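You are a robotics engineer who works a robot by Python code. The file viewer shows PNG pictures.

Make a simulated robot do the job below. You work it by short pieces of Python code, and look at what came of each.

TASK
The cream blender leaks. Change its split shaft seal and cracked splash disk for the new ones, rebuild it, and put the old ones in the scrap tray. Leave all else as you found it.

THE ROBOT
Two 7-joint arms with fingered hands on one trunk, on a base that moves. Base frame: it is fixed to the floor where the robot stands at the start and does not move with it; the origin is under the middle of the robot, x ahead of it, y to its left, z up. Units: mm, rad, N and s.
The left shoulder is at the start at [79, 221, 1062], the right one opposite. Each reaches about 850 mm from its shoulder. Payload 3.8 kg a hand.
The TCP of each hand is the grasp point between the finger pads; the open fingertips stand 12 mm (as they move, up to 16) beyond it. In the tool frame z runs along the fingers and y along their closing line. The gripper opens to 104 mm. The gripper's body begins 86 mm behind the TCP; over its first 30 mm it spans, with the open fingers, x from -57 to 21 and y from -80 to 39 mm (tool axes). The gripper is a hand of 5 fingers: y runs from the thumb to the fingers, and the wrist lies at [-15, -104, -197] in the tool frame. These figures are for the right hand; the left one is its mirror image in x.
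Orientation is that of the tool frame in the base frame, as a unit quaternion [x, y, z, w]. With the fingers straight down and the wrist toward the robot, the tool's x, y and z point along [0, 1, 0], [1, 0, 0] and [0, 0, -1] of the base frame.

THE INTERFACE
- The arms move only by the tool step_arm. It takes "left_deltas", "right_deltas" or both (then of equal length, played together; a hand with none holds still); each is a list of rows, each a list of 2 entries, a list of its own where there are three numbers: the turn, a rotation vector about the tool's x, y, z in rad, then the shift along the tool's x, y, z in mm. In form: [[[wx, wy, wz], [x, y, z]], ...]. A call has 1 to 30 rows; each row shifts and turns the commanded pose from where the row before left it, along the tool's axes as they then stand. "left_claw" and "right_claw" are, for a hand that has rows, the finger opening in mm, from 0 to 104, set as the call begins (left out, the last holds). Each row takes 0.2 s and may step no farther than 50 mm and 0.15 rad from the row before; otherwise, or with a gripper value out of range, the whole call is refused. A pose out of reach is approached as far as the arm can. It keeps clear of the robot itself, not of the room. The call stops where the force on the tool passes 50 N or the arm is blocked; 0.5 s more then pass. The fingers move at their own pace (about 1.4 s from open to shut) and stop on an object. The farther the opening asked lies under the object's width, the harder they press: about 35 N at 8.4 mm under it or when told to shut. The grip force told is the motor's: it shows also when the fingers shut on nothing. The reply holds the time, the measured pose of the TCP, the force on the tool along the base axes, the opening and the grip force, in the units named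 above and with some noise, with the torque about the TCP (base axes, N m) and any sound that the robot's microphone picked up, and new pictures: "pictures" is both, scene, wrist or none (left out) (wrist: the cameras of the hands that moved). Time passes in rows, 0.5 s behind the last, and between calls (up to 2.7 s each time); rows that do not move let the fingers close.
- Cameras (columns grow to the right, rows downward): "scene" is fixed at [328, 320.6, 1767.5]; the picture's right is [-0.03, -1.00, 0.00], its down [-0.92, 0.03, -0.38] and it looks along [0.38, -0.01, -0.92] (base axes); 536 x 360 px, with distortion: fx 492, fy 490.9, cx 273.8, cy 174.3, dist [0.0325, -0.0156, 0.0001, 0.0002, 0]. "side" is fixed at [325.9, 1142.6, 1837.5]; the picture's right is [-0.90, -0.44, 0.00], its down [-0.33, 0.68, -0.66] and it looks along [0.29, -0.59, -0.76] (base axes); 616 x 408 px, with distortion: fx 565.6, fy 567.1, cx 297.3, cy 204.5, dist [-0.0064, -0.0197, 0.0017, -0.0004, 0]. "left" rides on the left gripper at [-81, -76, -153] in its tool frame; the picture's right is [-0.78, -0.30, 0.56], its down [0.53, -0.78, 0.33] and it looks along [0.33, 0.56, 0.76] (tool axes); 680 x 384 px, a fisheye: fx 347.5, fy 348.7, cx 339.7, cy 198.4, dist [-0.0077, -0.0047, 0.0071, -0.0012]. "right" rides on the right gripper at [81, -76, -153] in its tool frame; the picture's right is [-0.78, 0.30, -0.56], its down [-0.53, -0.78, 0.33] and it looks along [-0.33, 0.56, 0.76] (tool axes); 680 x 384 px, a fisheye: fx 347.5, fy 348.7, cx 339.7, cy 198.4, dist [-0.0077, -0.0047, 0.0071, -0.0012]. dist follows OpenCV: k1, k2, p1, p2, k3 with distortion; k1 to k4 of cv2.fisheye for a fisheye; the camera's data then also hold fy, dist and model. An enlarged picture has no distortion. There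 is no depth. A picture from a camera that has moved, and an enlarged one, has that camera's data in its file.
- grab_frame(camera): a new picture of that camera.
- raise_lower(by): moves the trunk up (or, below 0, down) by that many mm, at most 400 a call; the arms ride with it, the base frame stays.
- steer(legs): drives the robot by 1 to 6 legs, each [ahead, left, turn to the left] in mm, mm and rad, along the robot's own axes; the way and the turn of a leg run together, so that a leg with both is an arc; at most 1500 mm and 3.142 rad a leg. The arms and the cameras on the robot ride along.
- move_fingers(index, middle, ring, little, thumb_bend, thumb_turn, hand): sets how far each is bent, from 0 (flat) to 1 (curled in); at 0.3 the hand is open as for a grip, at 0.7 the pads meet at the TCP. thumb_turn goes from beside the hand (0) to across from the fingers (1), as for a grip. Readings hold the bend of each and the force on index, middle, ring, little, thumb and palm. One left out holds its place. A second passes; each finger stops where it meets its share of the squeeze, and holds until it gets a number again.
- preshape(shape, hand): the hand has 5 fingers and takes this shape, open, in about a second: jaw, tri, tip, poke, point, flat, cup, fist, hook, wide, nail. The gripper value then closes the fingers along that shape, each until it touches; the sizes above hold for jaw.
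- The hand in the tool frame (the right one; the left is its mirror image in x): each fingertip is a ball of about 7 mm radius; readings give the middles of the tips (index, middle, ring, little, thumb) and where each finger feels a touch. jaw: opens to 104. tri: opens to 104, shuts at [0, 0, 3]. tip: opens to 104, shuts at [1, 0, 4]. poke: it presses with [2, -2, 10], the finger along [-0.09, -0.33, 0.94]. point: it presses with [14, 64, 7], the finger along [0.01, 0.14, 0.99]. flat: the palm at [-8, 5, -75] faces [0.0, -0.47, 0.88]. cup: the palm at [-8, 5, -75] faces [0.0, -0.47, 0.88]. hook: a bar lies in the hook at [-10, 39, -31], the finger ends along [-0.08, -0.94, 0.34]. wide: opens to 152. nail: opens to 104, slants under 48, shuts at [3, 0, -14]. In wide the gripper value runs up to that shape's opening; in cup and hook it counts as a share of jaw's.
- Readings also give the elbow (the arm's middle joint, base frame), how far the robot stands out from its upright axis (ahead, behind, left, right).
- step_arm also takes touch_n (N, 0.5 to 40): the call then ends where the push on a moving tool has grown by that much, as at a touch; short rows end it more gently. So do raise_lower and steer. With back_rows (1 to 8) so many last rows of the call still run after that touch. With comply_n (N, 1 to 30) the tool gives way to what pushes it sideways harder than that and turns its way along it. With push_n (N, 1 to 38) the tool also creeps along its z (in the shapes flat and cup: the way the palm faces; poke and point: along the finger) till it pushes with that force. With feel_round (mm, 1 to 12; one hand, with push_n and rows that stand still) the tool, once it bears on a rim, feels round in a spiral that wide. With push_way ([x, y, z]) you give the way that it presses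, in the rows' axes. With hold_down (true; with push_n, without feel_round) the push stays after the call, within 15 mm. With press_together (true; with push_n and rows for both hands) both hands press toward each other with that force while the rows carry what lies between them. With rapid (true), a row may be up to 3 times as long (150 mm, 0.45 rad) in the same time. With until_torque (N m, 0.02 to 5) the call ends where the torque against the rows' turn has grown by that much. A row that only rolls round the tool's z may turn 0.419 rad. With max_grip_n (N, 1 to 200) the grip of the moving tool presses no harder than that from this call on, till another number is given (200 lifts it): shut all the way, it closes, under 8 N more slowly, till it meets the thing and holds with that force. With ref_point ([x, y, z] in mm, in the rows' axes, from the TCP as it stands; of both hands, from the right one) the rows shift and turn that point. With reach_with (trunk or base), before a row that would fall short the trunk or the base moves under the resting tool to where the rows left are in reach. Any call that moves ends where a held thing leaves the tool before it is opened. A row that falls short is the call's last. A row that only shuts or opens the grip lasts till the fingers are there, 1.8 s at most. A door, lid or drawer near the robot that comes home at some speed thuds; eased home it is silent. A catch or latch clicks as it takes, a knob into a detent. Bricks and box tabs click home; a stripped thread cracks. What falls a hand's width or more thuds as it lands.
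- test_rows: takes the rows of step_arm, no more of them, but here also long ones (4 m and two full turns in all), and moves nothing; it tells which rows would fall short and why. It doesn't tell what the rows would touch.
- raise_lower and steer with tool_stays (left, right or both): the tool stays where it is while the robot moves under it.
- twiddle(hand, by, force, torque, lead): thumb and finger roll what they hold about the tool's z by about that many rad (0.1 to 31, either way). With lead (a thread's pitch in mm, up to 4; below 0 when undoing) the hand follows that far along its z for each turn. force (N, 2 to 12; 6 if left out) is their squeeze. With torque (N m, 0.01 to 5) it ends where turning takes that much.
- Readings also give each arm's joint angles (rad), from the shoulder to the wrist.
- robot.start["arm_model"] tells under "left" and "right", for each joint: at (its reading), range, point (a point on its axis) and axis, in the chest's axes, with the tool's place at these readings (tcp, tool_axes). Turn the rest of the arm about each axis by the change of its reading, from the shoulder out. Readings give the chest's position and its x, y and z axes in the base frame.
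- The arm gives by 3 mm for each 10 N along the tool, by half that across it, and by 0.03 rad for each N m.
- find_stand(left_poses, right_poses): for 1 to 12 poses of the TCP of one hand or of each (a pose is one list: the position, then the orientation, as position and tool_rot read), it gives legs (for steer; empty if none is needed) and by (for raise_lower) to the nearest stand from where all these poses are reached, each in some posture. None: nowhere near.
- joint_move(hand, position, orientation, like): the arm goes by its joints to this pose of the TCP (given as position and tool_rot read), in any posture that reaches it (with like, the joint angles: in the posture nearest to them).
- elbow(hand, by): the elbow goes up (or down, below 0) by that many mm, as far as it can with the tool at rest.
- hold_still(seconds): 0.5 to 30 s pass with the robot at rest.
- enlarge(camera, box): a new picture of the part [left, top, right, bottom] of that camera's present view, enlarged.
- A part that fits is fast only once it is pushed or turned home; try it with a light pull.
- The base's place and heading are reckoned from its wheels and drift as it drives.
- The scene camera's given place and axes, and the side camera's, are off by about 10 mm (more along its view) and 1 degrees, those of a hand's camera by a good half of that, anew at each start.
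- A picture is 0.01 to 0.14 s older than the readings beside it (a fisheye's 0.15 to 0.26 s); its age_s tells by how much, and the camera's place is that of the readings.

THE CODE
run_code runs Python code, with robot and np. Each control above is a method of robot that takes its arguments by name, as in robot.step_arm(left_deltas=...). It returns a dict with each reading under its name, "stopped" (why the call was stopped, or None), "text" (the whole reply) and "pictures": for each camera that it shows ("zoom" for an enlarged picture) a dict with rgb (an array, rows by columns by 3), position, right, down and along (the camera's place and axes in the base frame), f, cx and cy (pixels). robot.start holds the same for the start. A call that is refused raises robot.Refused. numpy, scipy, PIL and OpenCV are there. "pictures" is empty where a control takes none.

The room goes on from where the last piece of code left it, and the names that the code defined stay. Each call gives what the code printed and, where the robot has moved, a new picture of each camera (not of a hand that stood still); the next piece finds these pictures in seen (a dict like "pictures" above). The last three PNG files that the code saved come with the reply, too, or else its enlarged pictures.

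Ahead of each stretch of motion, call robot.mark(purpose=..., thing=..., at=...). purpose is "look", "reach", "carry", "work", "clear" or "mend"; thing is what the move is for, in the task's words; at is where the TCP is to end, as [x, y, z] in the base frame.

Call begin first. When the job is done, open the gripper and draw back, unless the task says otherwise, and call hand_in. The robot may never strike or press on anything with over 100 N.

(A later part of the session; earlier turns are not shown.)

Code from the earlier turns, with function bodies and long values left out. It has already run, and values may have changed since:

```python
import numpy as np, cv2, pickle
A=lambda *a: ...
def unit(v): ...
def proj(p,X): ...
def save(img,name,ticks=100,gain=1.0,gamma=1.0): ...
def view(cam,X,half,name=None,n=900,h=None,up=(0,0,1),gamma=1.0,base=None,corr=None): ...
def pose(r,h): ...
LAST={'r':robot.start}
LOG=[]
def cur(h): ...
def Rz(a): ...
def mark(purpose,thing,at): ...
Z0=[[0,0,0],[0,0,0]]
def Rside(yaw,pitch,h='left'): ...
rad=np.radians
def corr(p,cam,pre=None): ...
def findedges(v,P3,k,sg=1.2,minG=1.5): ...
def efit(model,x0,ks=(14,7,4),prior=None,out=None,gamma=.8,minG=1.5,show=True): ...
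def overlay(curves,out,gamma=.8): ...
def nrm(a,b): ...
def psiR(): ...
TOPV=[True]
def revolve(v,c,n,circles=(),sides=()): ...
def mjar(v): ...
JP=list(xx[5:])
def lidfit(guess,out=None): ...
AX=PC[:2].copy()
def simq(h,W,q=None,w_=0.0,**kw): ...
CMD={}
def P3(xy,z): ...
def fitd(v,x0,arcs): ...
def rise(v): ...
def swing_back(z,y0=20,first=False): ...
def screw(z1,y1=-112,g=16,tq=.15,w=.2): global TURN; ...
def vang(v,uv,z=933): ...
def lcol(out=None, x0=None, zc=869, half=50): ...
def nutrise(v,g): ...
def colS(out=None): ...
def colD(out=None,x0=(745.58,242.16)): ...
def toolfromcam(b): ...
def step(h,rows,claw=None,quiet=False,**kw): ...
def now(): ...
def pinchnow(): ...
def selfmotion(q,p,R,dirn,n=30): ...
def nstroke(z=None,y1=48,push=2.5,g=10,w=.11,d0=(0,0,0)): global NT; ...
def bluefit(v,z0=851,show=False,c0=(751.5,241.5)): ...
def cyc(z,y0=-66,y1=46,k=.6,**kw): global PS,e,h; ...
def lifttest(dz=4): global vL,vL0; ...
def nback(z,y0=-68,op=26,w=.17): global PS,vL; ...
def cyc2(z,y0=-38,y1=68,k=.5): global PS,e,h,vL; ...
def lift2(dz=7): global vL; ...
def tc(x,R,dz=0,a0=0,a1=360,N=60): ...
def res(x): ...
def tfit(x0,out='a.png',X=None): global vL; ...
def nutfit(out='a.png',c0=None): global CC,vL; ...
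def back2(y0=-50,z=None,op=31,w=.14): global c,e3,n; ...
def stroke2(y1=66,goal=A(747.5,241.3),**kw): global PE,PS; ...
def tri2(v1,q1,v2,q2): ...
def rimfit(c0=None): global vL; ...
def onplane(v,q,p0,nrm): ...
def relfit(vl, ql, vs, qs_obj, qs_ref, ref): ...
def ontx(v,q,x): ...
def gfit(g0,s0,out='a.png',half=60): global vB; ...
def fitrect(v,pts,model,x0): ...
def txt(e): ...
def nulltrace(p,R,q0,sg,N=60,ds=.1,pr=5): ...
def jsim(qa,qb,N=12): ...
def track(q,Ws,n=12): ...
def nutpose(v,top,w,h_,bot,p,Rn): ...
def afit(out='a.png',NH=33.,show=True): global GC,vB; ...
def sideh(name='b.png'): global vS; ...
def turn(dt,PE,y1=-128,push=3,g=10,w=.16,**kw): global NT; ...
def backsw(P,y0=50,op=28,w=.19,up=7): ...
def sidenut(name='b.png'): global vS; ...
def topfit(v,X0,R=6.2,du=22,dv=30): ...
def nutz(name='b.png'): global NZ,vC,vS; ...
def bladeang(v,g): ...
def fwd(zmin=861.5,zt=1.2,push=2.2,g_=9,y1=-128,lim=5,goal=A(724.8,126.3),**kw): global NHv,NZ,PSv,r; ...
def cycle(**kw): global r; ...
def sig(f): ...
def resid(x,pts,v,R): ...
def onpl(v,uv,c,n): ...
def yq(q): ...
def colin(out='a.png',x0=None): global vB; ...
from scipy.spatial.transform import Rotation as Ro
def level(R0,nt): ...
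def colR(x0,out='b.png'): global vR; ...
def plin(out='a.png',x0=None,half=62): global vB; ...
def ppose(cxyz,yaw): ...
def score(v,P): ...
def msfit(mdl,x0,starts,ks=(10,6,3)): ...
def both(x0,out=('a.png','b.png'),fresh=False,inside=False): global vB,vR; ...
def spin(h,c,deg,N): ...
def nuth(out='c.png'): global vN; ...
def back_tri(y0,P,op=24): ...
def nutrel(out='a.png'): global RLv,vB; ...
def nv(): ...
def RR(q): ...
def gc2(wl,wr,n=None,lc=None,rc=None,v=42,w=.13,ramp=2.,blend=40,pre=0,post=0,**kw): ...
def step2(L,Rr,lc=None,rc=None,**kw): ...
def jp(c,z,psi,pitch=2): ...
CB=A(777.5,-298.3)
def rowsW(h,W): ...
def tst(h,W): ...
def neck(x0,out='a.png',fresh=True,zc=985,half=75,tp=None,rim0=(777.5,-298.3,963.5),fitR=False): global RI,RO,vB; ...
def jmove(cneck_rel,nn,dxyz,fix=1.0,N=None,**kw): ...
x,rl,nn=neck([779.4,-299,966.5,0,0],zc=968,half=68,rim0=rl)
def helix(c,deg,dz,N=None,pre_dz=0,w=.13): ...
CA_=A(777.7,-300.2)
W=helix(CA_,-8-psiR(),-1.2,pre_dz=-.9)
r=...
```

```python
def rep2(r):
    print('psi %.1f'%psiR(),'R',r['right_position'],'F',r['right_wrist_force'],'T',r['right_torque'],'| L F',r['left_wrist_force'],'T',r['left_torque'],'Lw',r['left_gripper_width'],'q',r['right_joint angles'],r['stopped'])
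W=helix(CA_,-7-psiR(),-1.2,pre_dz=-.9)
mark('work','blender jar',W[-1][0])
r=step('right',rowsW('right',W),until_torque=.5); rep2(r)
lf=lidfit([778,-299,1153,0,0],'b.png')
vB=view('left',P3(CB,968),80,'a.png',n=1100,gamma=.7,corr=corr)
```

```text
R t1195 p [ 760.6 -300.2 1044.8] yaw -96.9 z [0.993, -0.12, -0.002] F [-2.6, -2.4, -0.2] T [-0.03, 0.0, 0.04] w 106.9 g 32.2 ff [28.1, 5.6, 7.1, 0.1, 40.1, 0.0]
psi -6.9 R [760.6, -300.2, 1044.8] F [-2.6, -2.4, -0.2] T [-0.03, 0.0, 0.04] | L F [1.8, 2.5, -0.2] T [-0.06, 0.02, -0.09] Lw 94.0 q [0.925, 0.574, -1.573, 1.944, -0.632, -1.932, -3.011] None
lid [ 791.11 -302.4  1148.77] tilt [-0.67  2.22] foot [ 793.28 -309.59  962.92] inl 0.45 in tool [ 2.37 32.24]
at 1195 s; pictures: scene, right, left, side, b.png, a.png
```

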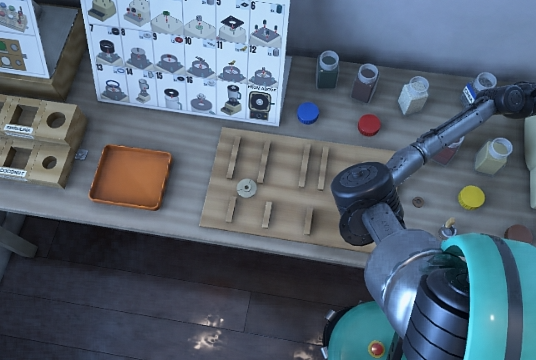

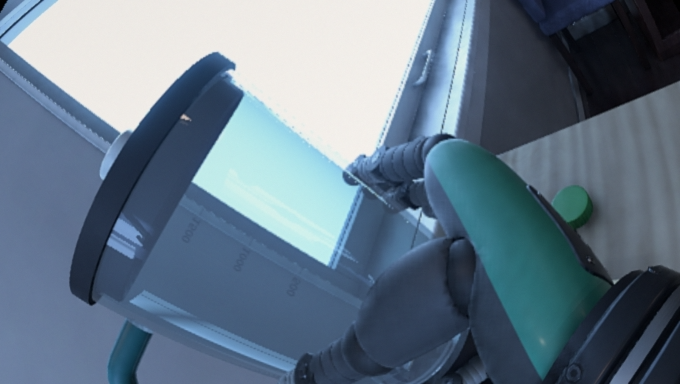

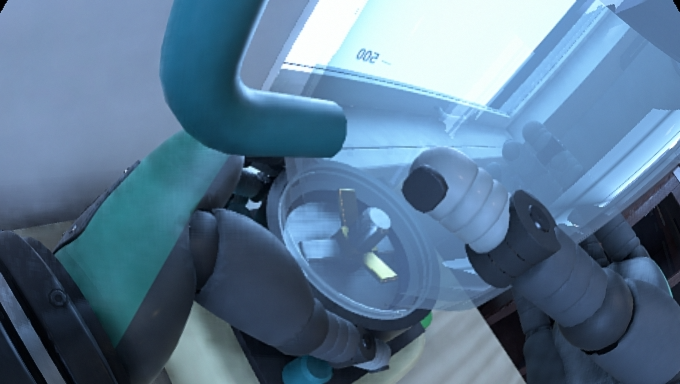

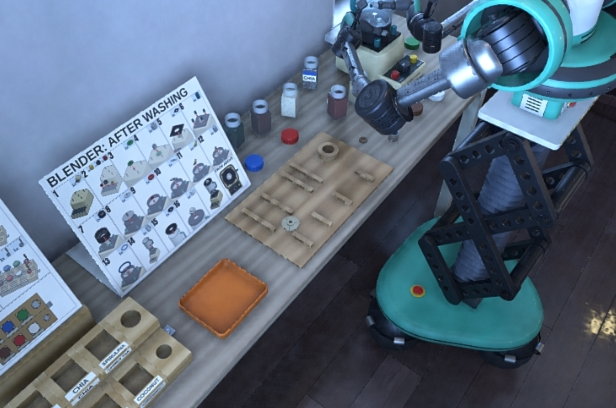

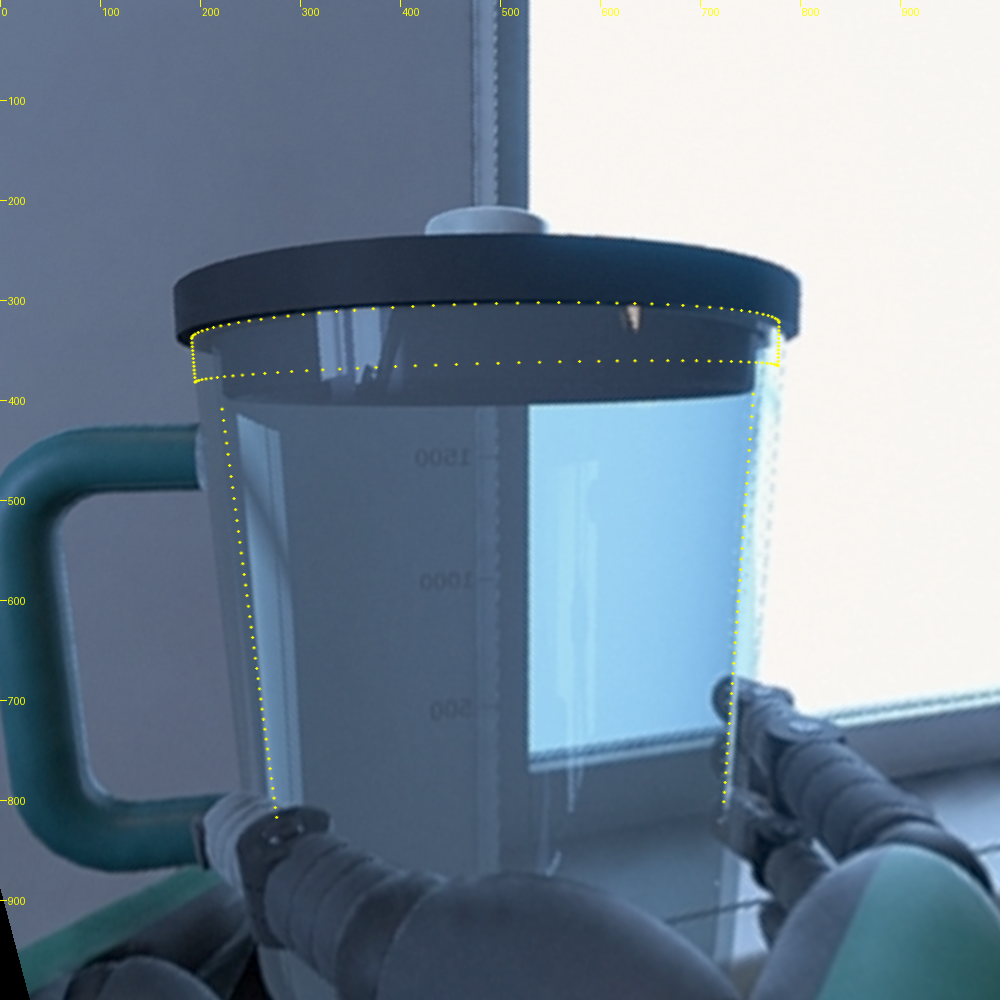

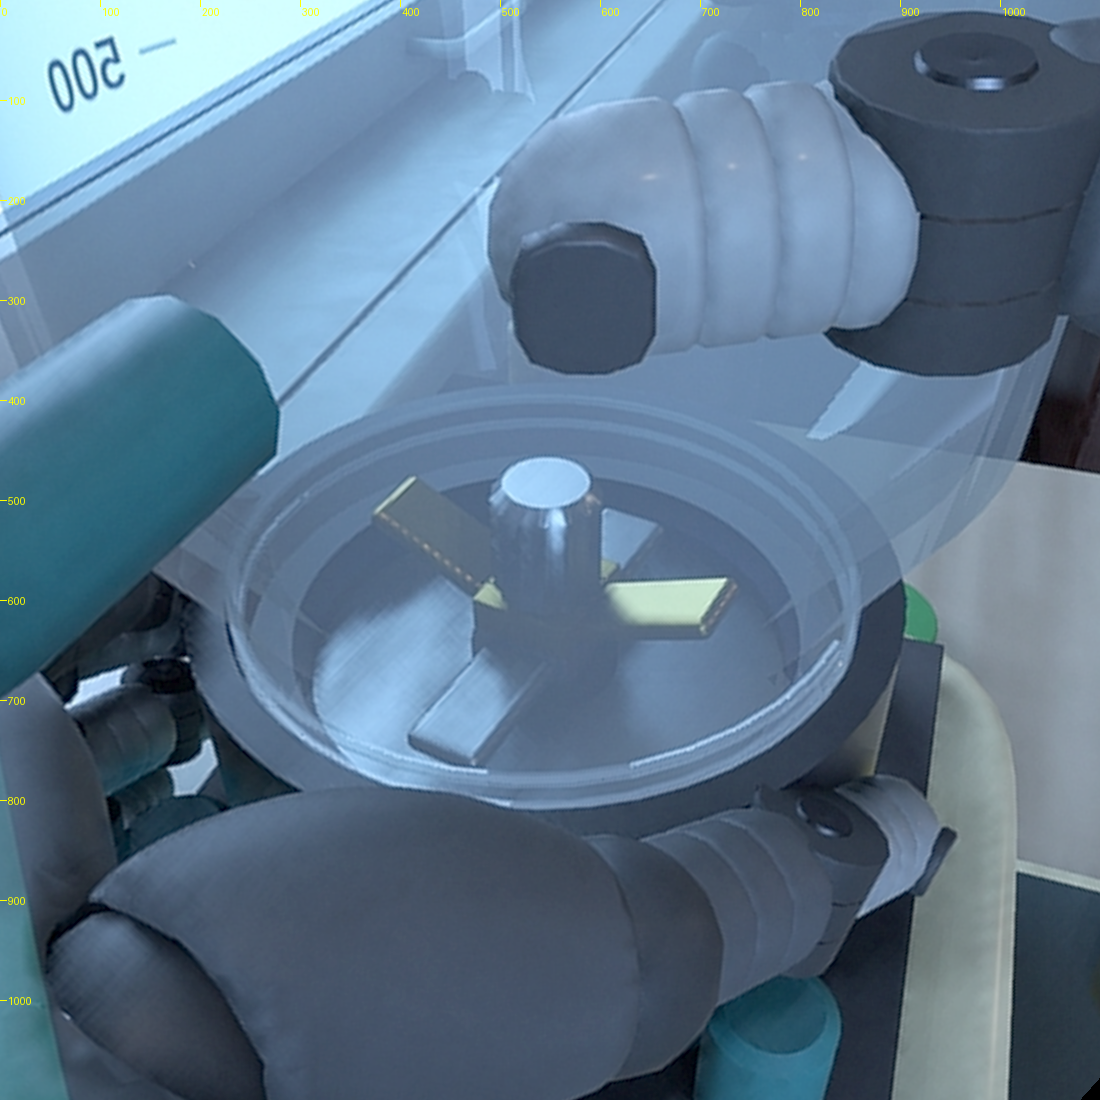

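```python
def lidfit2(zg,out=None,cs=((778,-299),)):
    v=view('right',P3(CB,zg-45),125,None,1000,corr=corr); TOPV[0]=v['position'][2]-zg>10; best=None
    p,R=cur('right'); a=unit(P3(R[:2,2],0)); b=np.cross(A(0,0,1),a)
    for da in (-3,0,3):
      for db in (-3,0,3):
        for dz in (-2,2):
            g=np.r_[P3(CB,zg+dz)+da*a+db*b,0,0]
            x=efit(mjar(v),g,ks=(14,8,4),prior=[9,9,9,.1,.1],show=False,minG=1)
            sc=np.mean(np.concatenate([(lambda e,n,ok:(np.abs(((proj(v,Q)-e)*n).sum(1))<1.2)&ok)(*findedges(v,Q,4,minG=1)) for _,Q in mjar(v)(x)]))
            if best is None or sc>best[0]: best=(sc,x)
    x=best[1]
    if out: overlay(mjar(v)(x),out)
    n=nrm(*x[3:5])
    print('lid',x[:3],'tilt',np.degrees(x[3:5]),'inl %.2f'%best[0],'in tool',(R.T@(x[:3]-n*(x[2]-p[2])-p))[1:],'lid-TCP %.1f'%(x[2]-p[2])); return x
lf=lidfit2(1154,'b.png')
```

```text
lid [ 784.07 -304.86 1155.26] tilt [ 0.92 -0.62] inl 0.54 in tool [ 0.83 21.95] lid-TCP 110.5
at 1195 s; pictures: b.png
```

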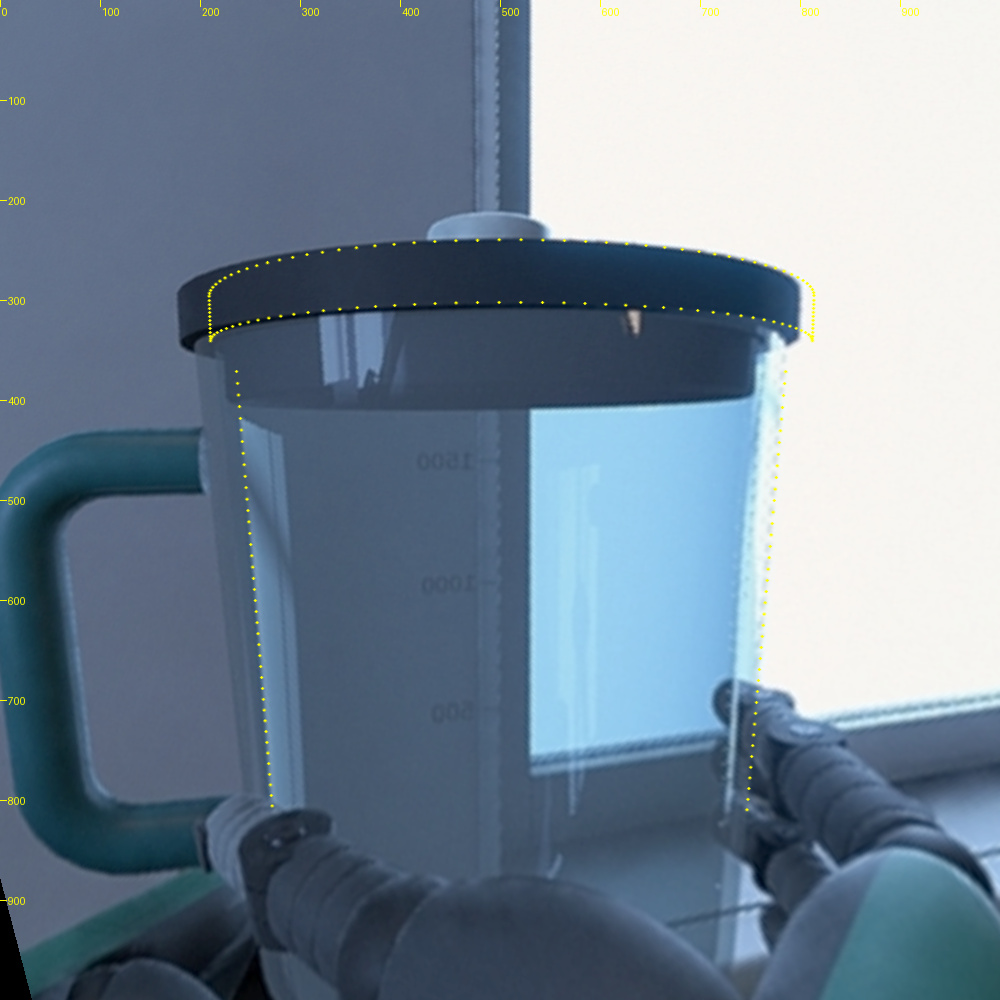

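```python
print(JP)
def lid3(zg,out=None):
    v=view('right',P3(CB,zg-45),125,None,1000,corr=corr); best=None
    p,R=cur('right'); a=unit(P3(R[:2,2],0)); b=np.cross(A(0,0,1),a)
    m=lambda x:revolve(v,x[:3],A(0,0,1.),[(JP[0],0,'n'),(JP[0],-JP[1],'n')],[(JP[0],-1,JP[0],-JP[1]+1,30)])
    for da in (-5,0,5):
      for db in (-4,0,4):
        for dz in (-2,2):
            x=efit(m,P3(CB,zg+dz)+da*a+db*b,ks=(16,8,4),show=False,minG=1)
            sc=np.mean(np.concatenate([(lambda e,n,ok:np.where(ok,np.exp(-(((proj(v,Q)-e)*n).sum(1)/2.)**2),0))(*findedges(v,Q,4,minG=1)) for _,Q in m(x)]))
            if best is None or sc>best[0]: best=(sc,x)
    x=best[1]
    if out: overlay(m(x),out)
    print('lid',x[:3],'sc %.2f'%best[0],'in tool',(R.T@(P3(x,p[2])-p))[1:],'lid-TCP %.1f'%(x[2]-p[2])); return x
lf=lid3(1154,'b.png')
```

```text
[np.float64(71.58809849130526), np.float64(9.747169952265635), np.float64(66.27755473000406), np.float64(60.750888261717456)]
lid [ 782.28 -298.29 1155.06] sc 0.71 in tool [-4.5  21.29] lid-TCP 110.3
at 1195 s; pictures: b.png
```

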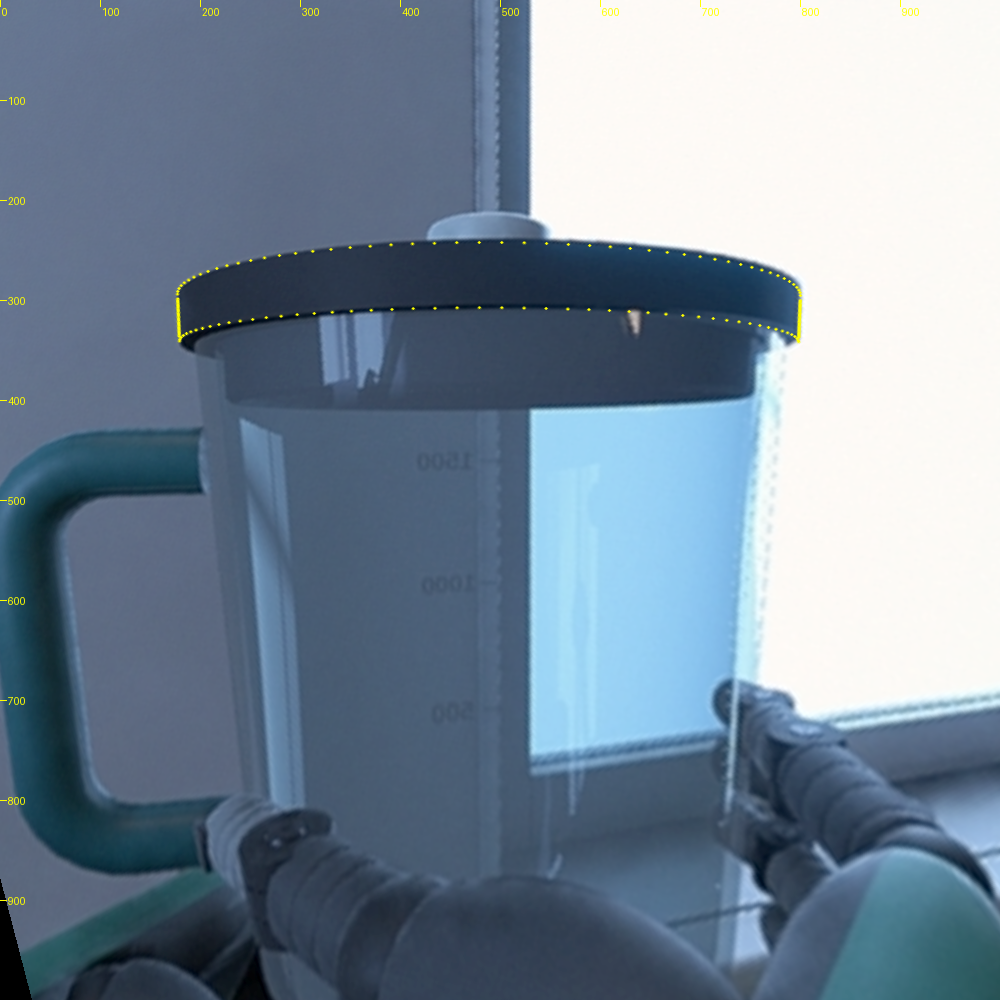

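```python
x,rl,nn=neck([779.4,-299,954,0,0],zc=968,half=68,rim0=rl)
save(vB['rgb'],'b.png',gamma=.7)
```

```text
rim [ 778.7  -299.86  964.45] neck [ 778.34 -302.72  951.48    0.68   -0.35] neck-rim [ -0.36  -2.86 -12.97] tilt [ 0.39 -0.2 ]
at 1195 s; pictures: a.png, b.png
```

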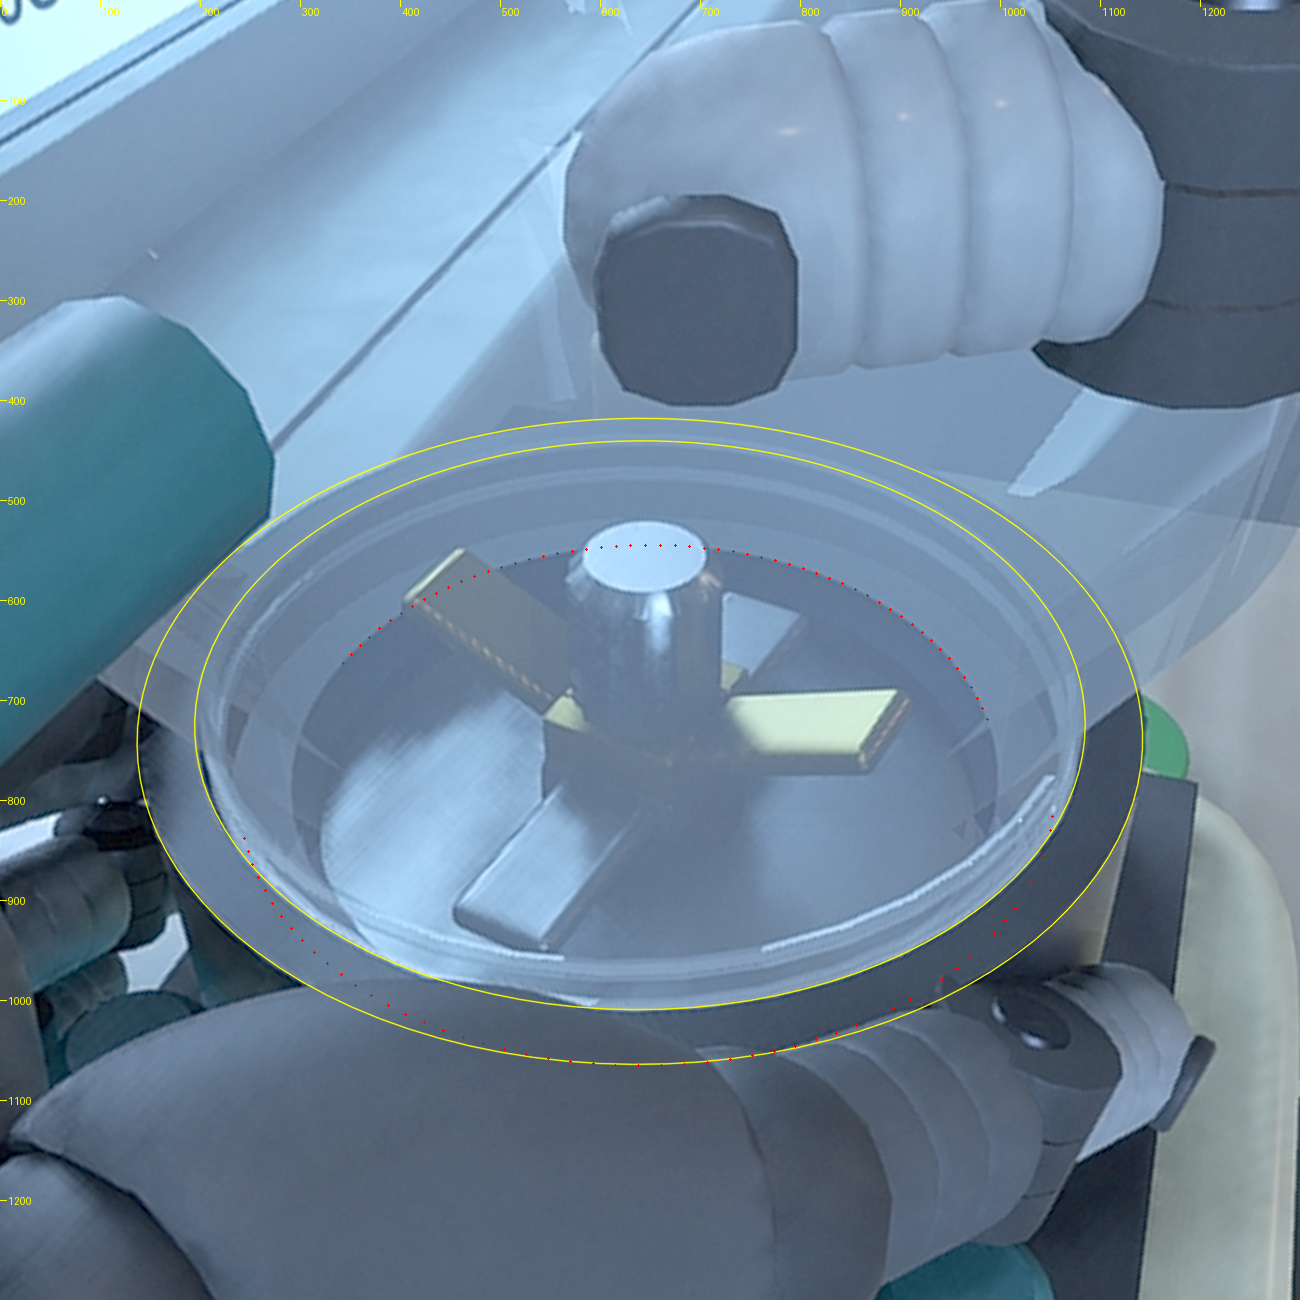

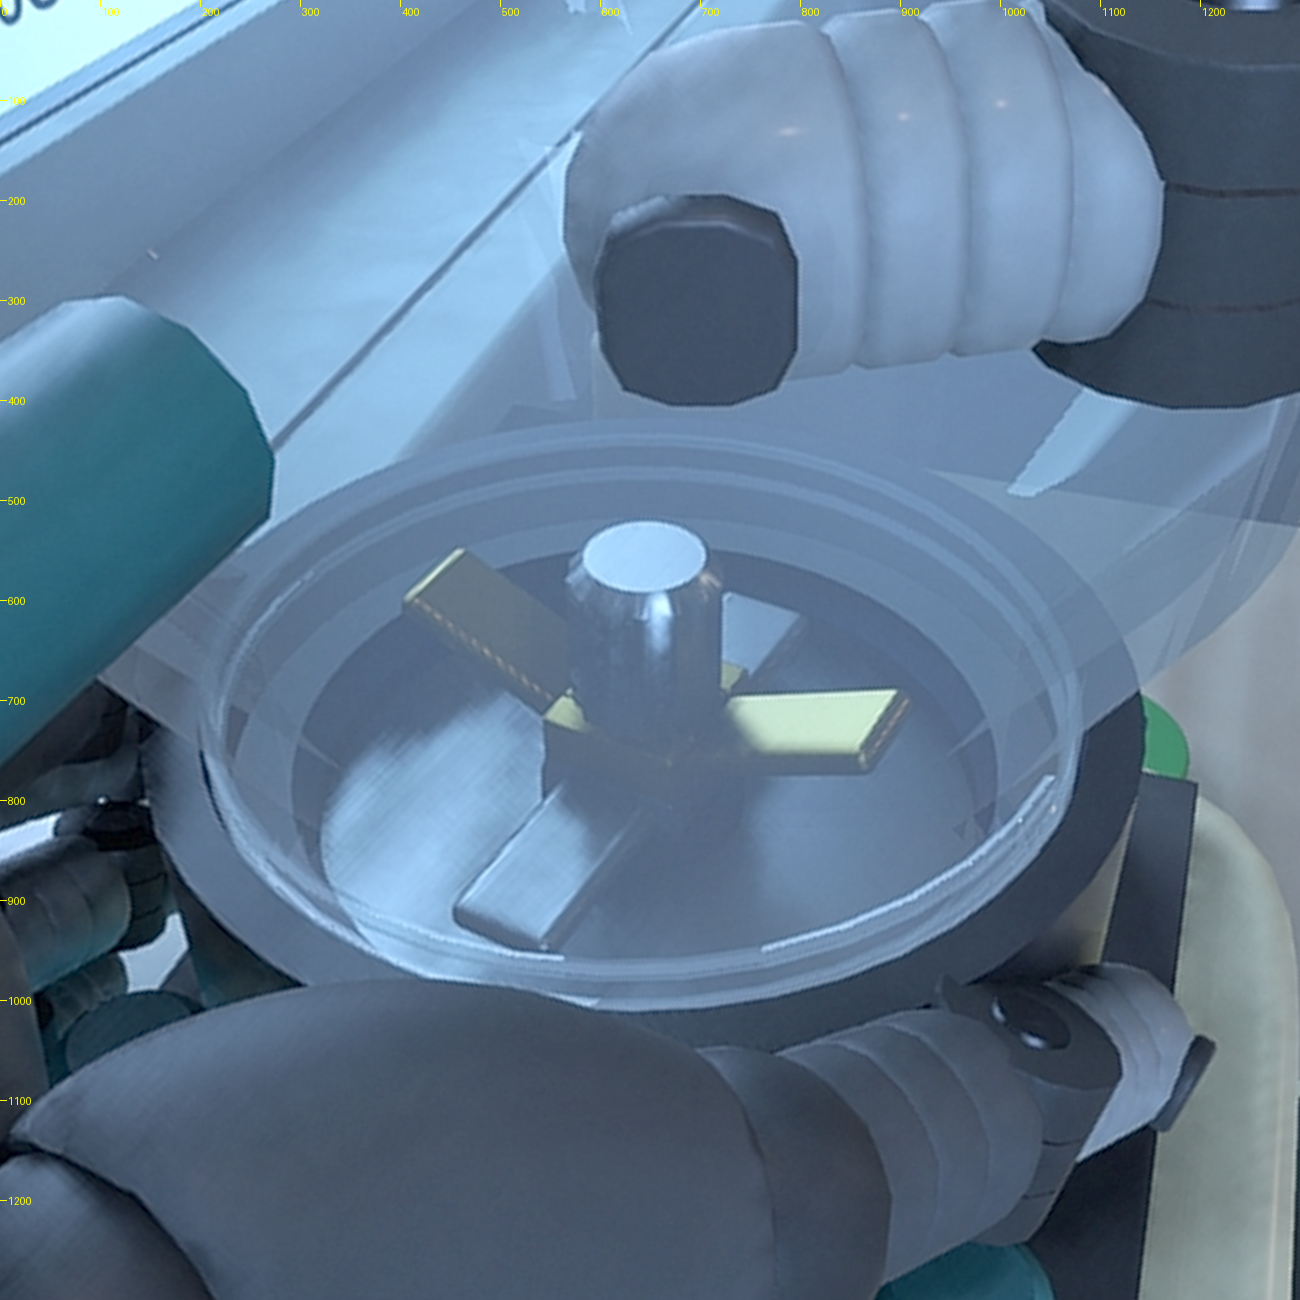

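```python
CA_=A(777.6,-299.8)
def swingopen(psi1,z1,jt=(0,-2,10.5),c=None,w=.14):
    c=CA_ if c is None else c
    p,R=CMD['right']; z=R[:,2]; ps0=np.degrees(np.arctan2(z[1],z[0])); o0=R.T@(P3(c,p[2])-p)
    N=int(np.ceil(abs(rad(psi1-ps0))/w*1.23)); t=np.linspace(0,1,N+1)[1:]; s=t*t*(3-2*t)*.45+.55*t; W=[]
    E=Ro.from_matrix(Rside(rad(ps0),0,'right').T@R).as_rotvec()
    for k in s:
        Rk=Rside(rad(ps0+(psi1-ps0)*k),0,'right')@Ro.from_rotvec(E*(1-k)).as_matrix(); o=Rk@(o0*(1-k)+A(jt)*k)
        W.append((P3(A(c)[:2]-o[:2],p[2]+(z1-p[2])*k),Rk))
    return W
W=swingopen(112,1047); rows=[Z0]*2+rowsW('right',W)
print(len(rows),max(np.linalg.norm(r_[0]) for r_ in rows),W[-1][0],tst('right',W)[:60])
mark('reach','blender jar',W[-1][0])
r=step('right',rows,142); rep2(r)
lf=lid3(1153,'b.png')
```

```text
21 0.13378226398719417 [ 783.39 -308.79 1047.  ] every row is in reach
right fingertips at the last pose, as 
R t1202 p [ 783.7 -306.5 1046.8] yaw 22.1 z [-0.376, 0.927, 0.001] F [-0.1, 0.3, -0.7] T [0.0, 0.0, -0.03] w 142.1 g 0.0 ff [0.0, 0.0, 0.0, 0.1, 0.1, 0.0]
psi 112.1 R [783.7, -306.5, 1046.8] F [-0.1, 0.3, -0.7] T [0.0, 0.0, -0.03] | L F [1.3, 1.2, -0.1] T [-0.05, -0.07, 0.04] Lw 94.1 q [1.442, 0.572, -2.119, 0.794, -2.676, -1.424, -0.557] None
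lid [ 777.57 -296.2  1155.81] sc 0.83 in tool [-1.81 11.85] lid-TCP 109.0
at 1202 s; pictures: scene, right, side, b.png
```

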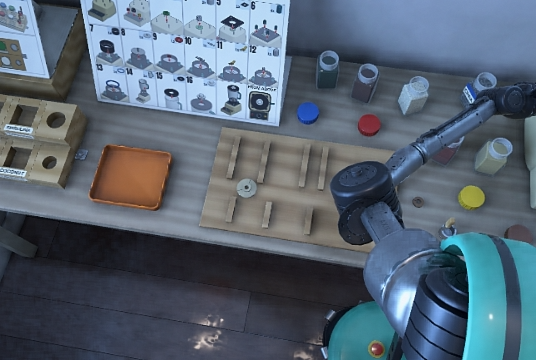

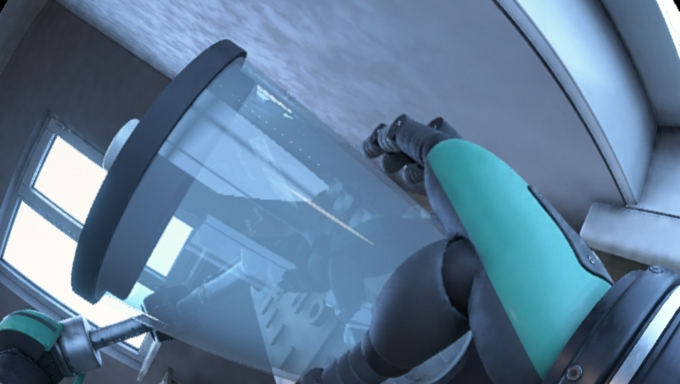

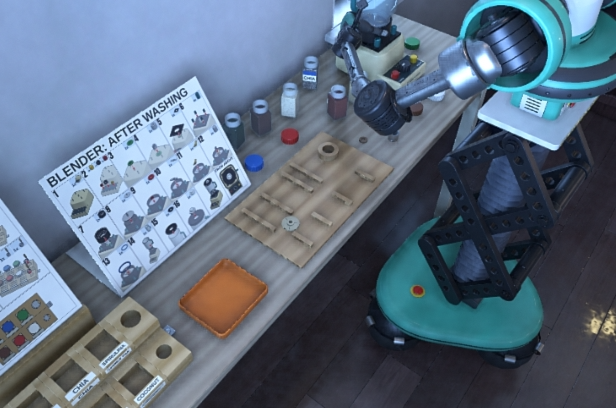

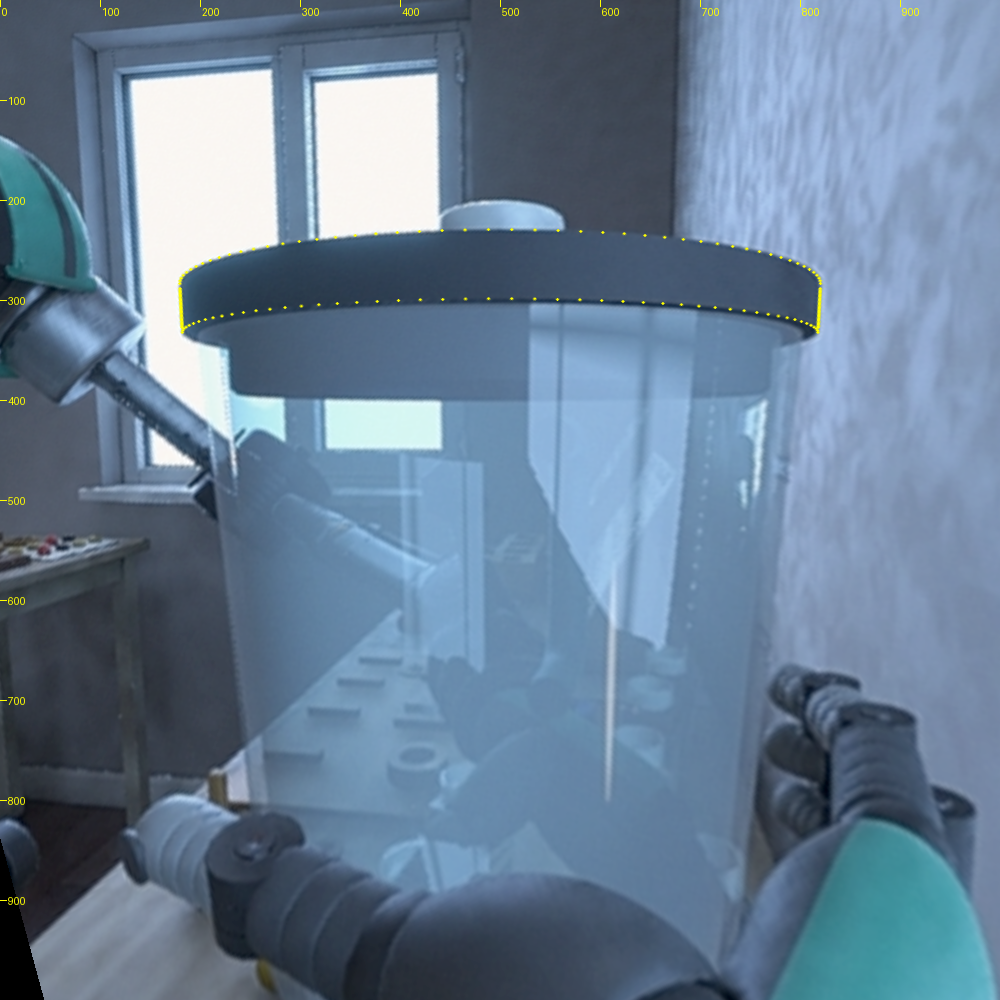

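```python
r=step('right',[Z0],95,max_grip_n=30); rep2(r)
CA_=A(778.0,-299.8)
W=helix(CA_,-7-psiR(),-1.3,pre_dz=0)
mark('work','blender jar',W[-1][0])
r=step('right',rowsW('right',W),until_torque=.5); rep2(r)
lf=lid3(1152,'b.png')
vB=view('left',P3(CB,968),68,'a.png',n=1300,gamma=.7,corr=corr)
```

```text
R t1203 p [ 784.7 -307.4 1047.4] yaw 22.2 z [-0.378, 0.926, 0.003] F [3.4, -1.3, 0.1] T [0.01, 0.04, -0.02] w 118.1 g 7.6 ff [5.2, 0.8, 1.3, 0.0, 4.4, 0.1]
psi 112.2 R [784.7, -307.4, 1047.4] F [3.4, -1.3, 0.1] T [0.01, 0.04, -0.02] | L F [-1.2, 2.7, 0.0] T [-0.06, -0.06, 0.01] Lw 94.1 q [1.438, 0.565, -2.117, 0.777, -2.676, -1.435, -0.552] None
R t1208 p [ 764.7 -298.4 1045.7] yaw -96.7 z [0.993, -0.116, 0.004] F [-6.9, -1.0, 2.6] T [-0.1, 0.0, 0.05] w 107.2 g 29.9 ff [18.0, 8.3, 6.9, 0.1, 29.9, 0.1]
psi -6.7 R [764.7, -298.4, 1045.7] F [-6.9, -1.0, 2.6] T [-0.1, 0.0, 0.05] | L F [6.0, -0.8, -1.1] T [0.06, 0.12, -0.09] Lw 94.6 q [0.923, 0.567, -1.562, 1.927, -0.637, -1.92, -3.009] None
lid [ 785.51 -297.16 1154.66] sc 0.68 in tool [-3.64 20.53] lid-TCP 109.0
at 1208 s; pictures: scene, right, side, b.png, a.png
```

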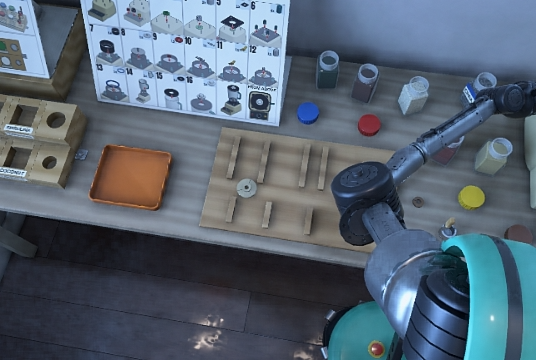

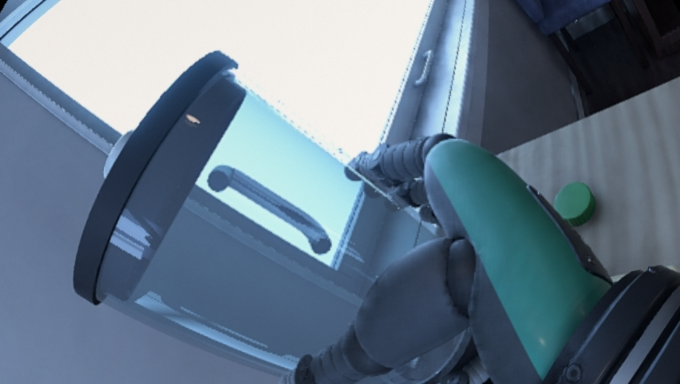

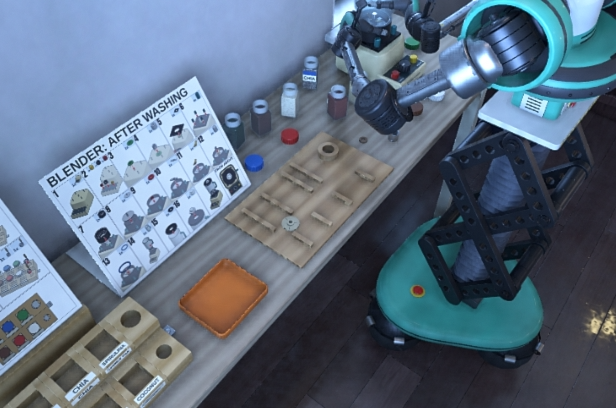

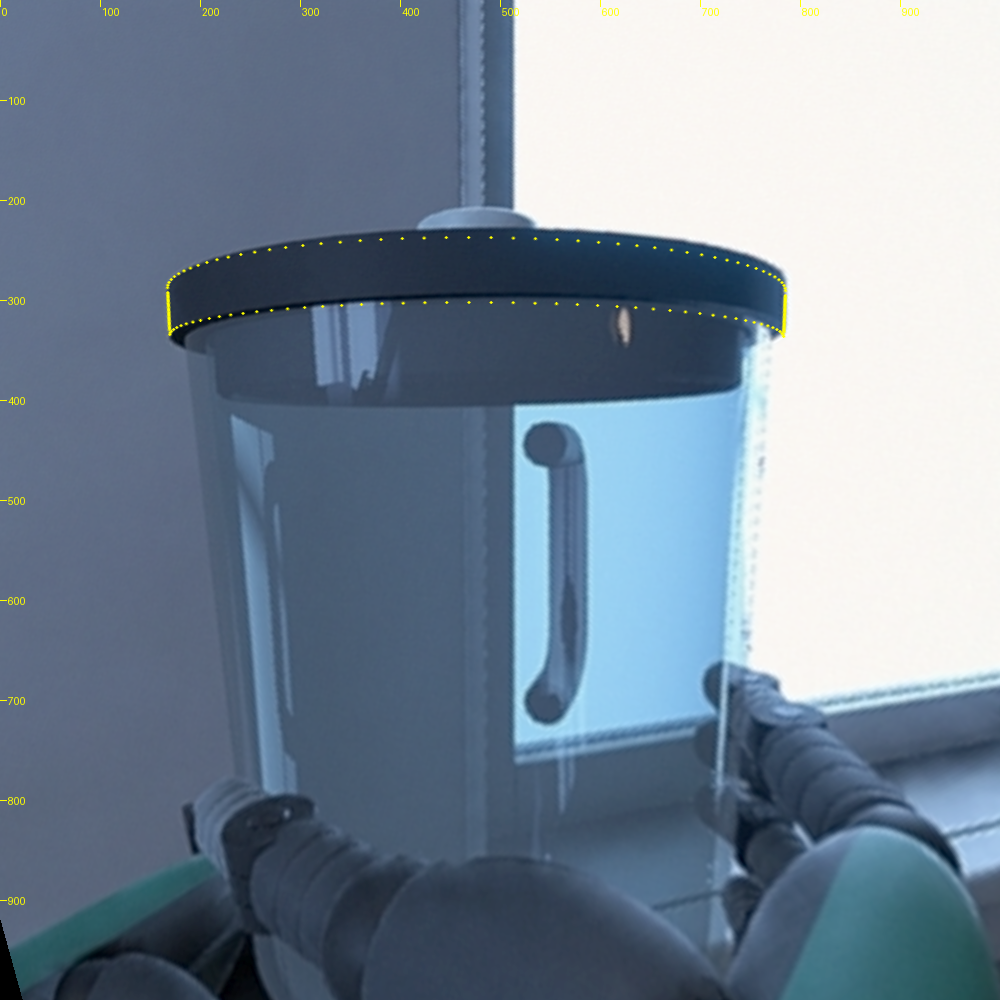

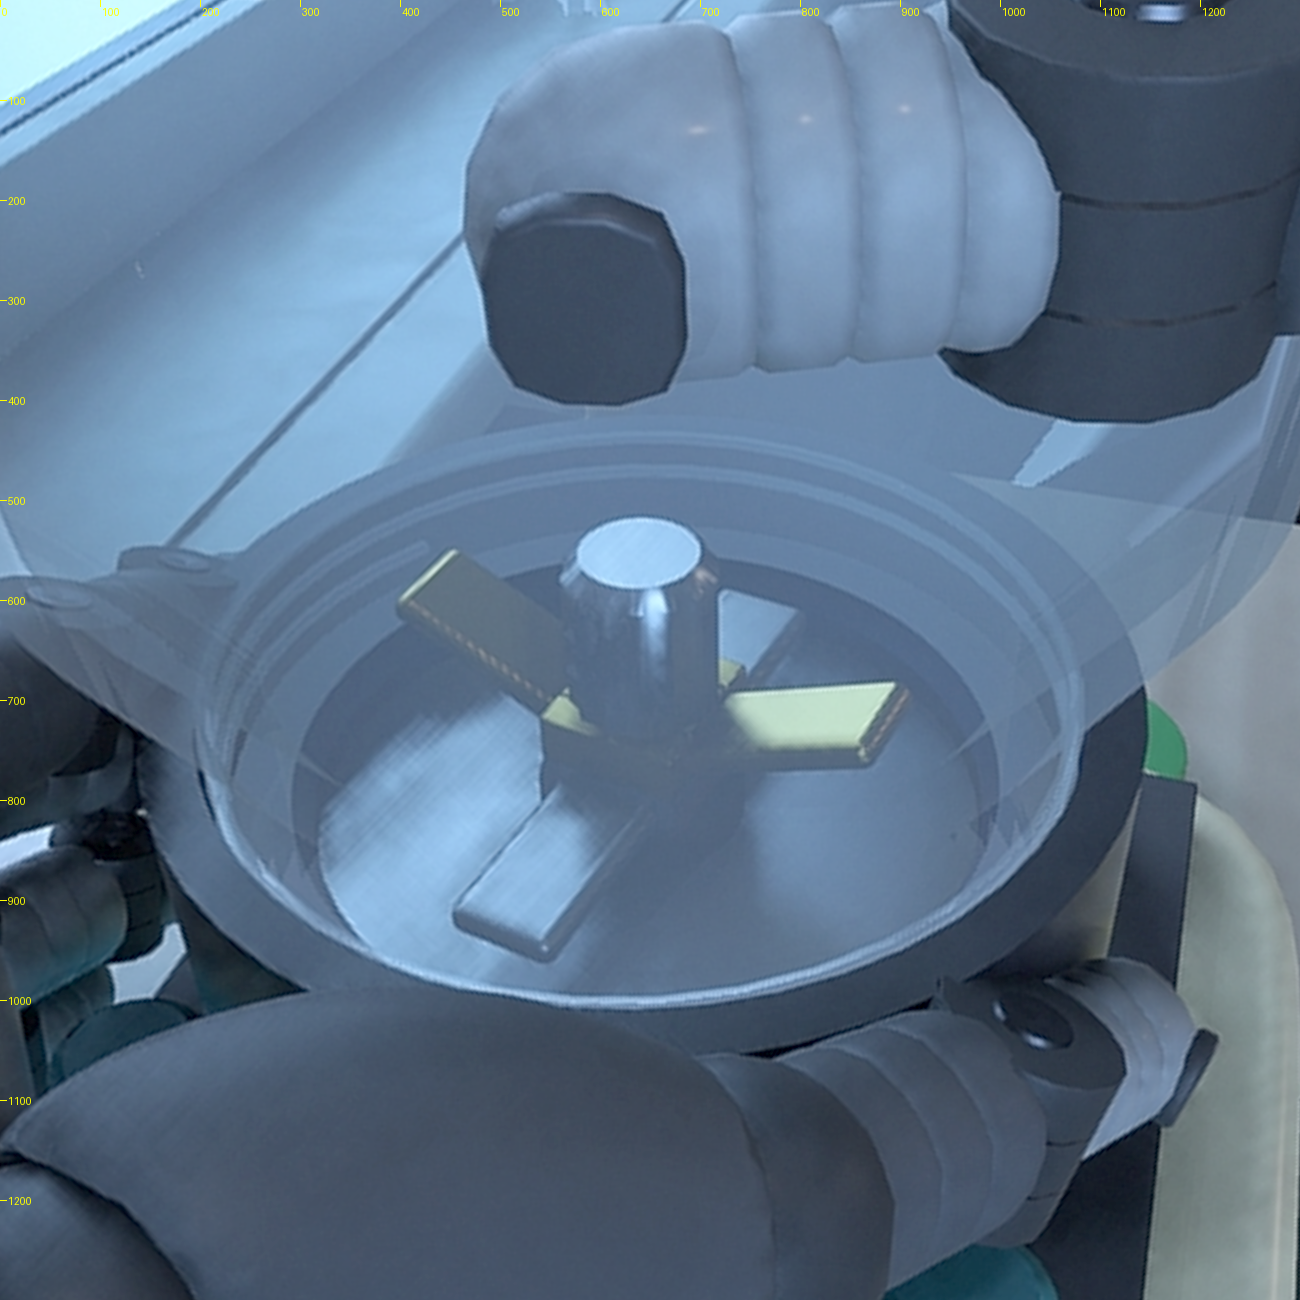

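```python
print(CMD['right'][0],cur('right')[0])
W=swingopen(23,1046,jt=(0,-1.5,9.5),c=A(778.8,-299.6)); rows=[Z0]*2+rowsW('right',W)
mark('reach','blender jar',W[-1][0])
r=step('right',rows,134); rep2(r); print(CMD['right'][0])
lf=lid3(1153,'b.png')
```

```text
[ 767.53 -300.12 1045.7 ] [ 764.7 -298.4 1045.7]
R t1211 p [ 770.6 -302.5 1044.5] yaw -66.5 z [0.917, 0.399, 0.0] F [-0.7, 0.3, -0.5] T [-0.02, -0.01, -0.02] w 133.9 g 0.1 ff [0.0, 0.1, 0.0, 0.1, 0.1, 0.0]
psi 23.5 R [770.6, -302.5, 1044.5] F [-0.7, 0.3, -0.5] T [-0.02, -0.01, -0.02] | L F [3.4, 1.5, -0.3] T [-0.08, -0.1, 0.01] Lw 94.8 q [1.007, 0.953, -1.662, 2.101, -0.721, -1.269, -2.824] None
[ 770.64 -304.69 1046.  ]
lid [ 778.4  -298.98 1152.97] sc 0.88 in tool [-0.11  8.56] lid-TCP 108.5
at 1211 s; pictures: scene, right, side, b.png
```

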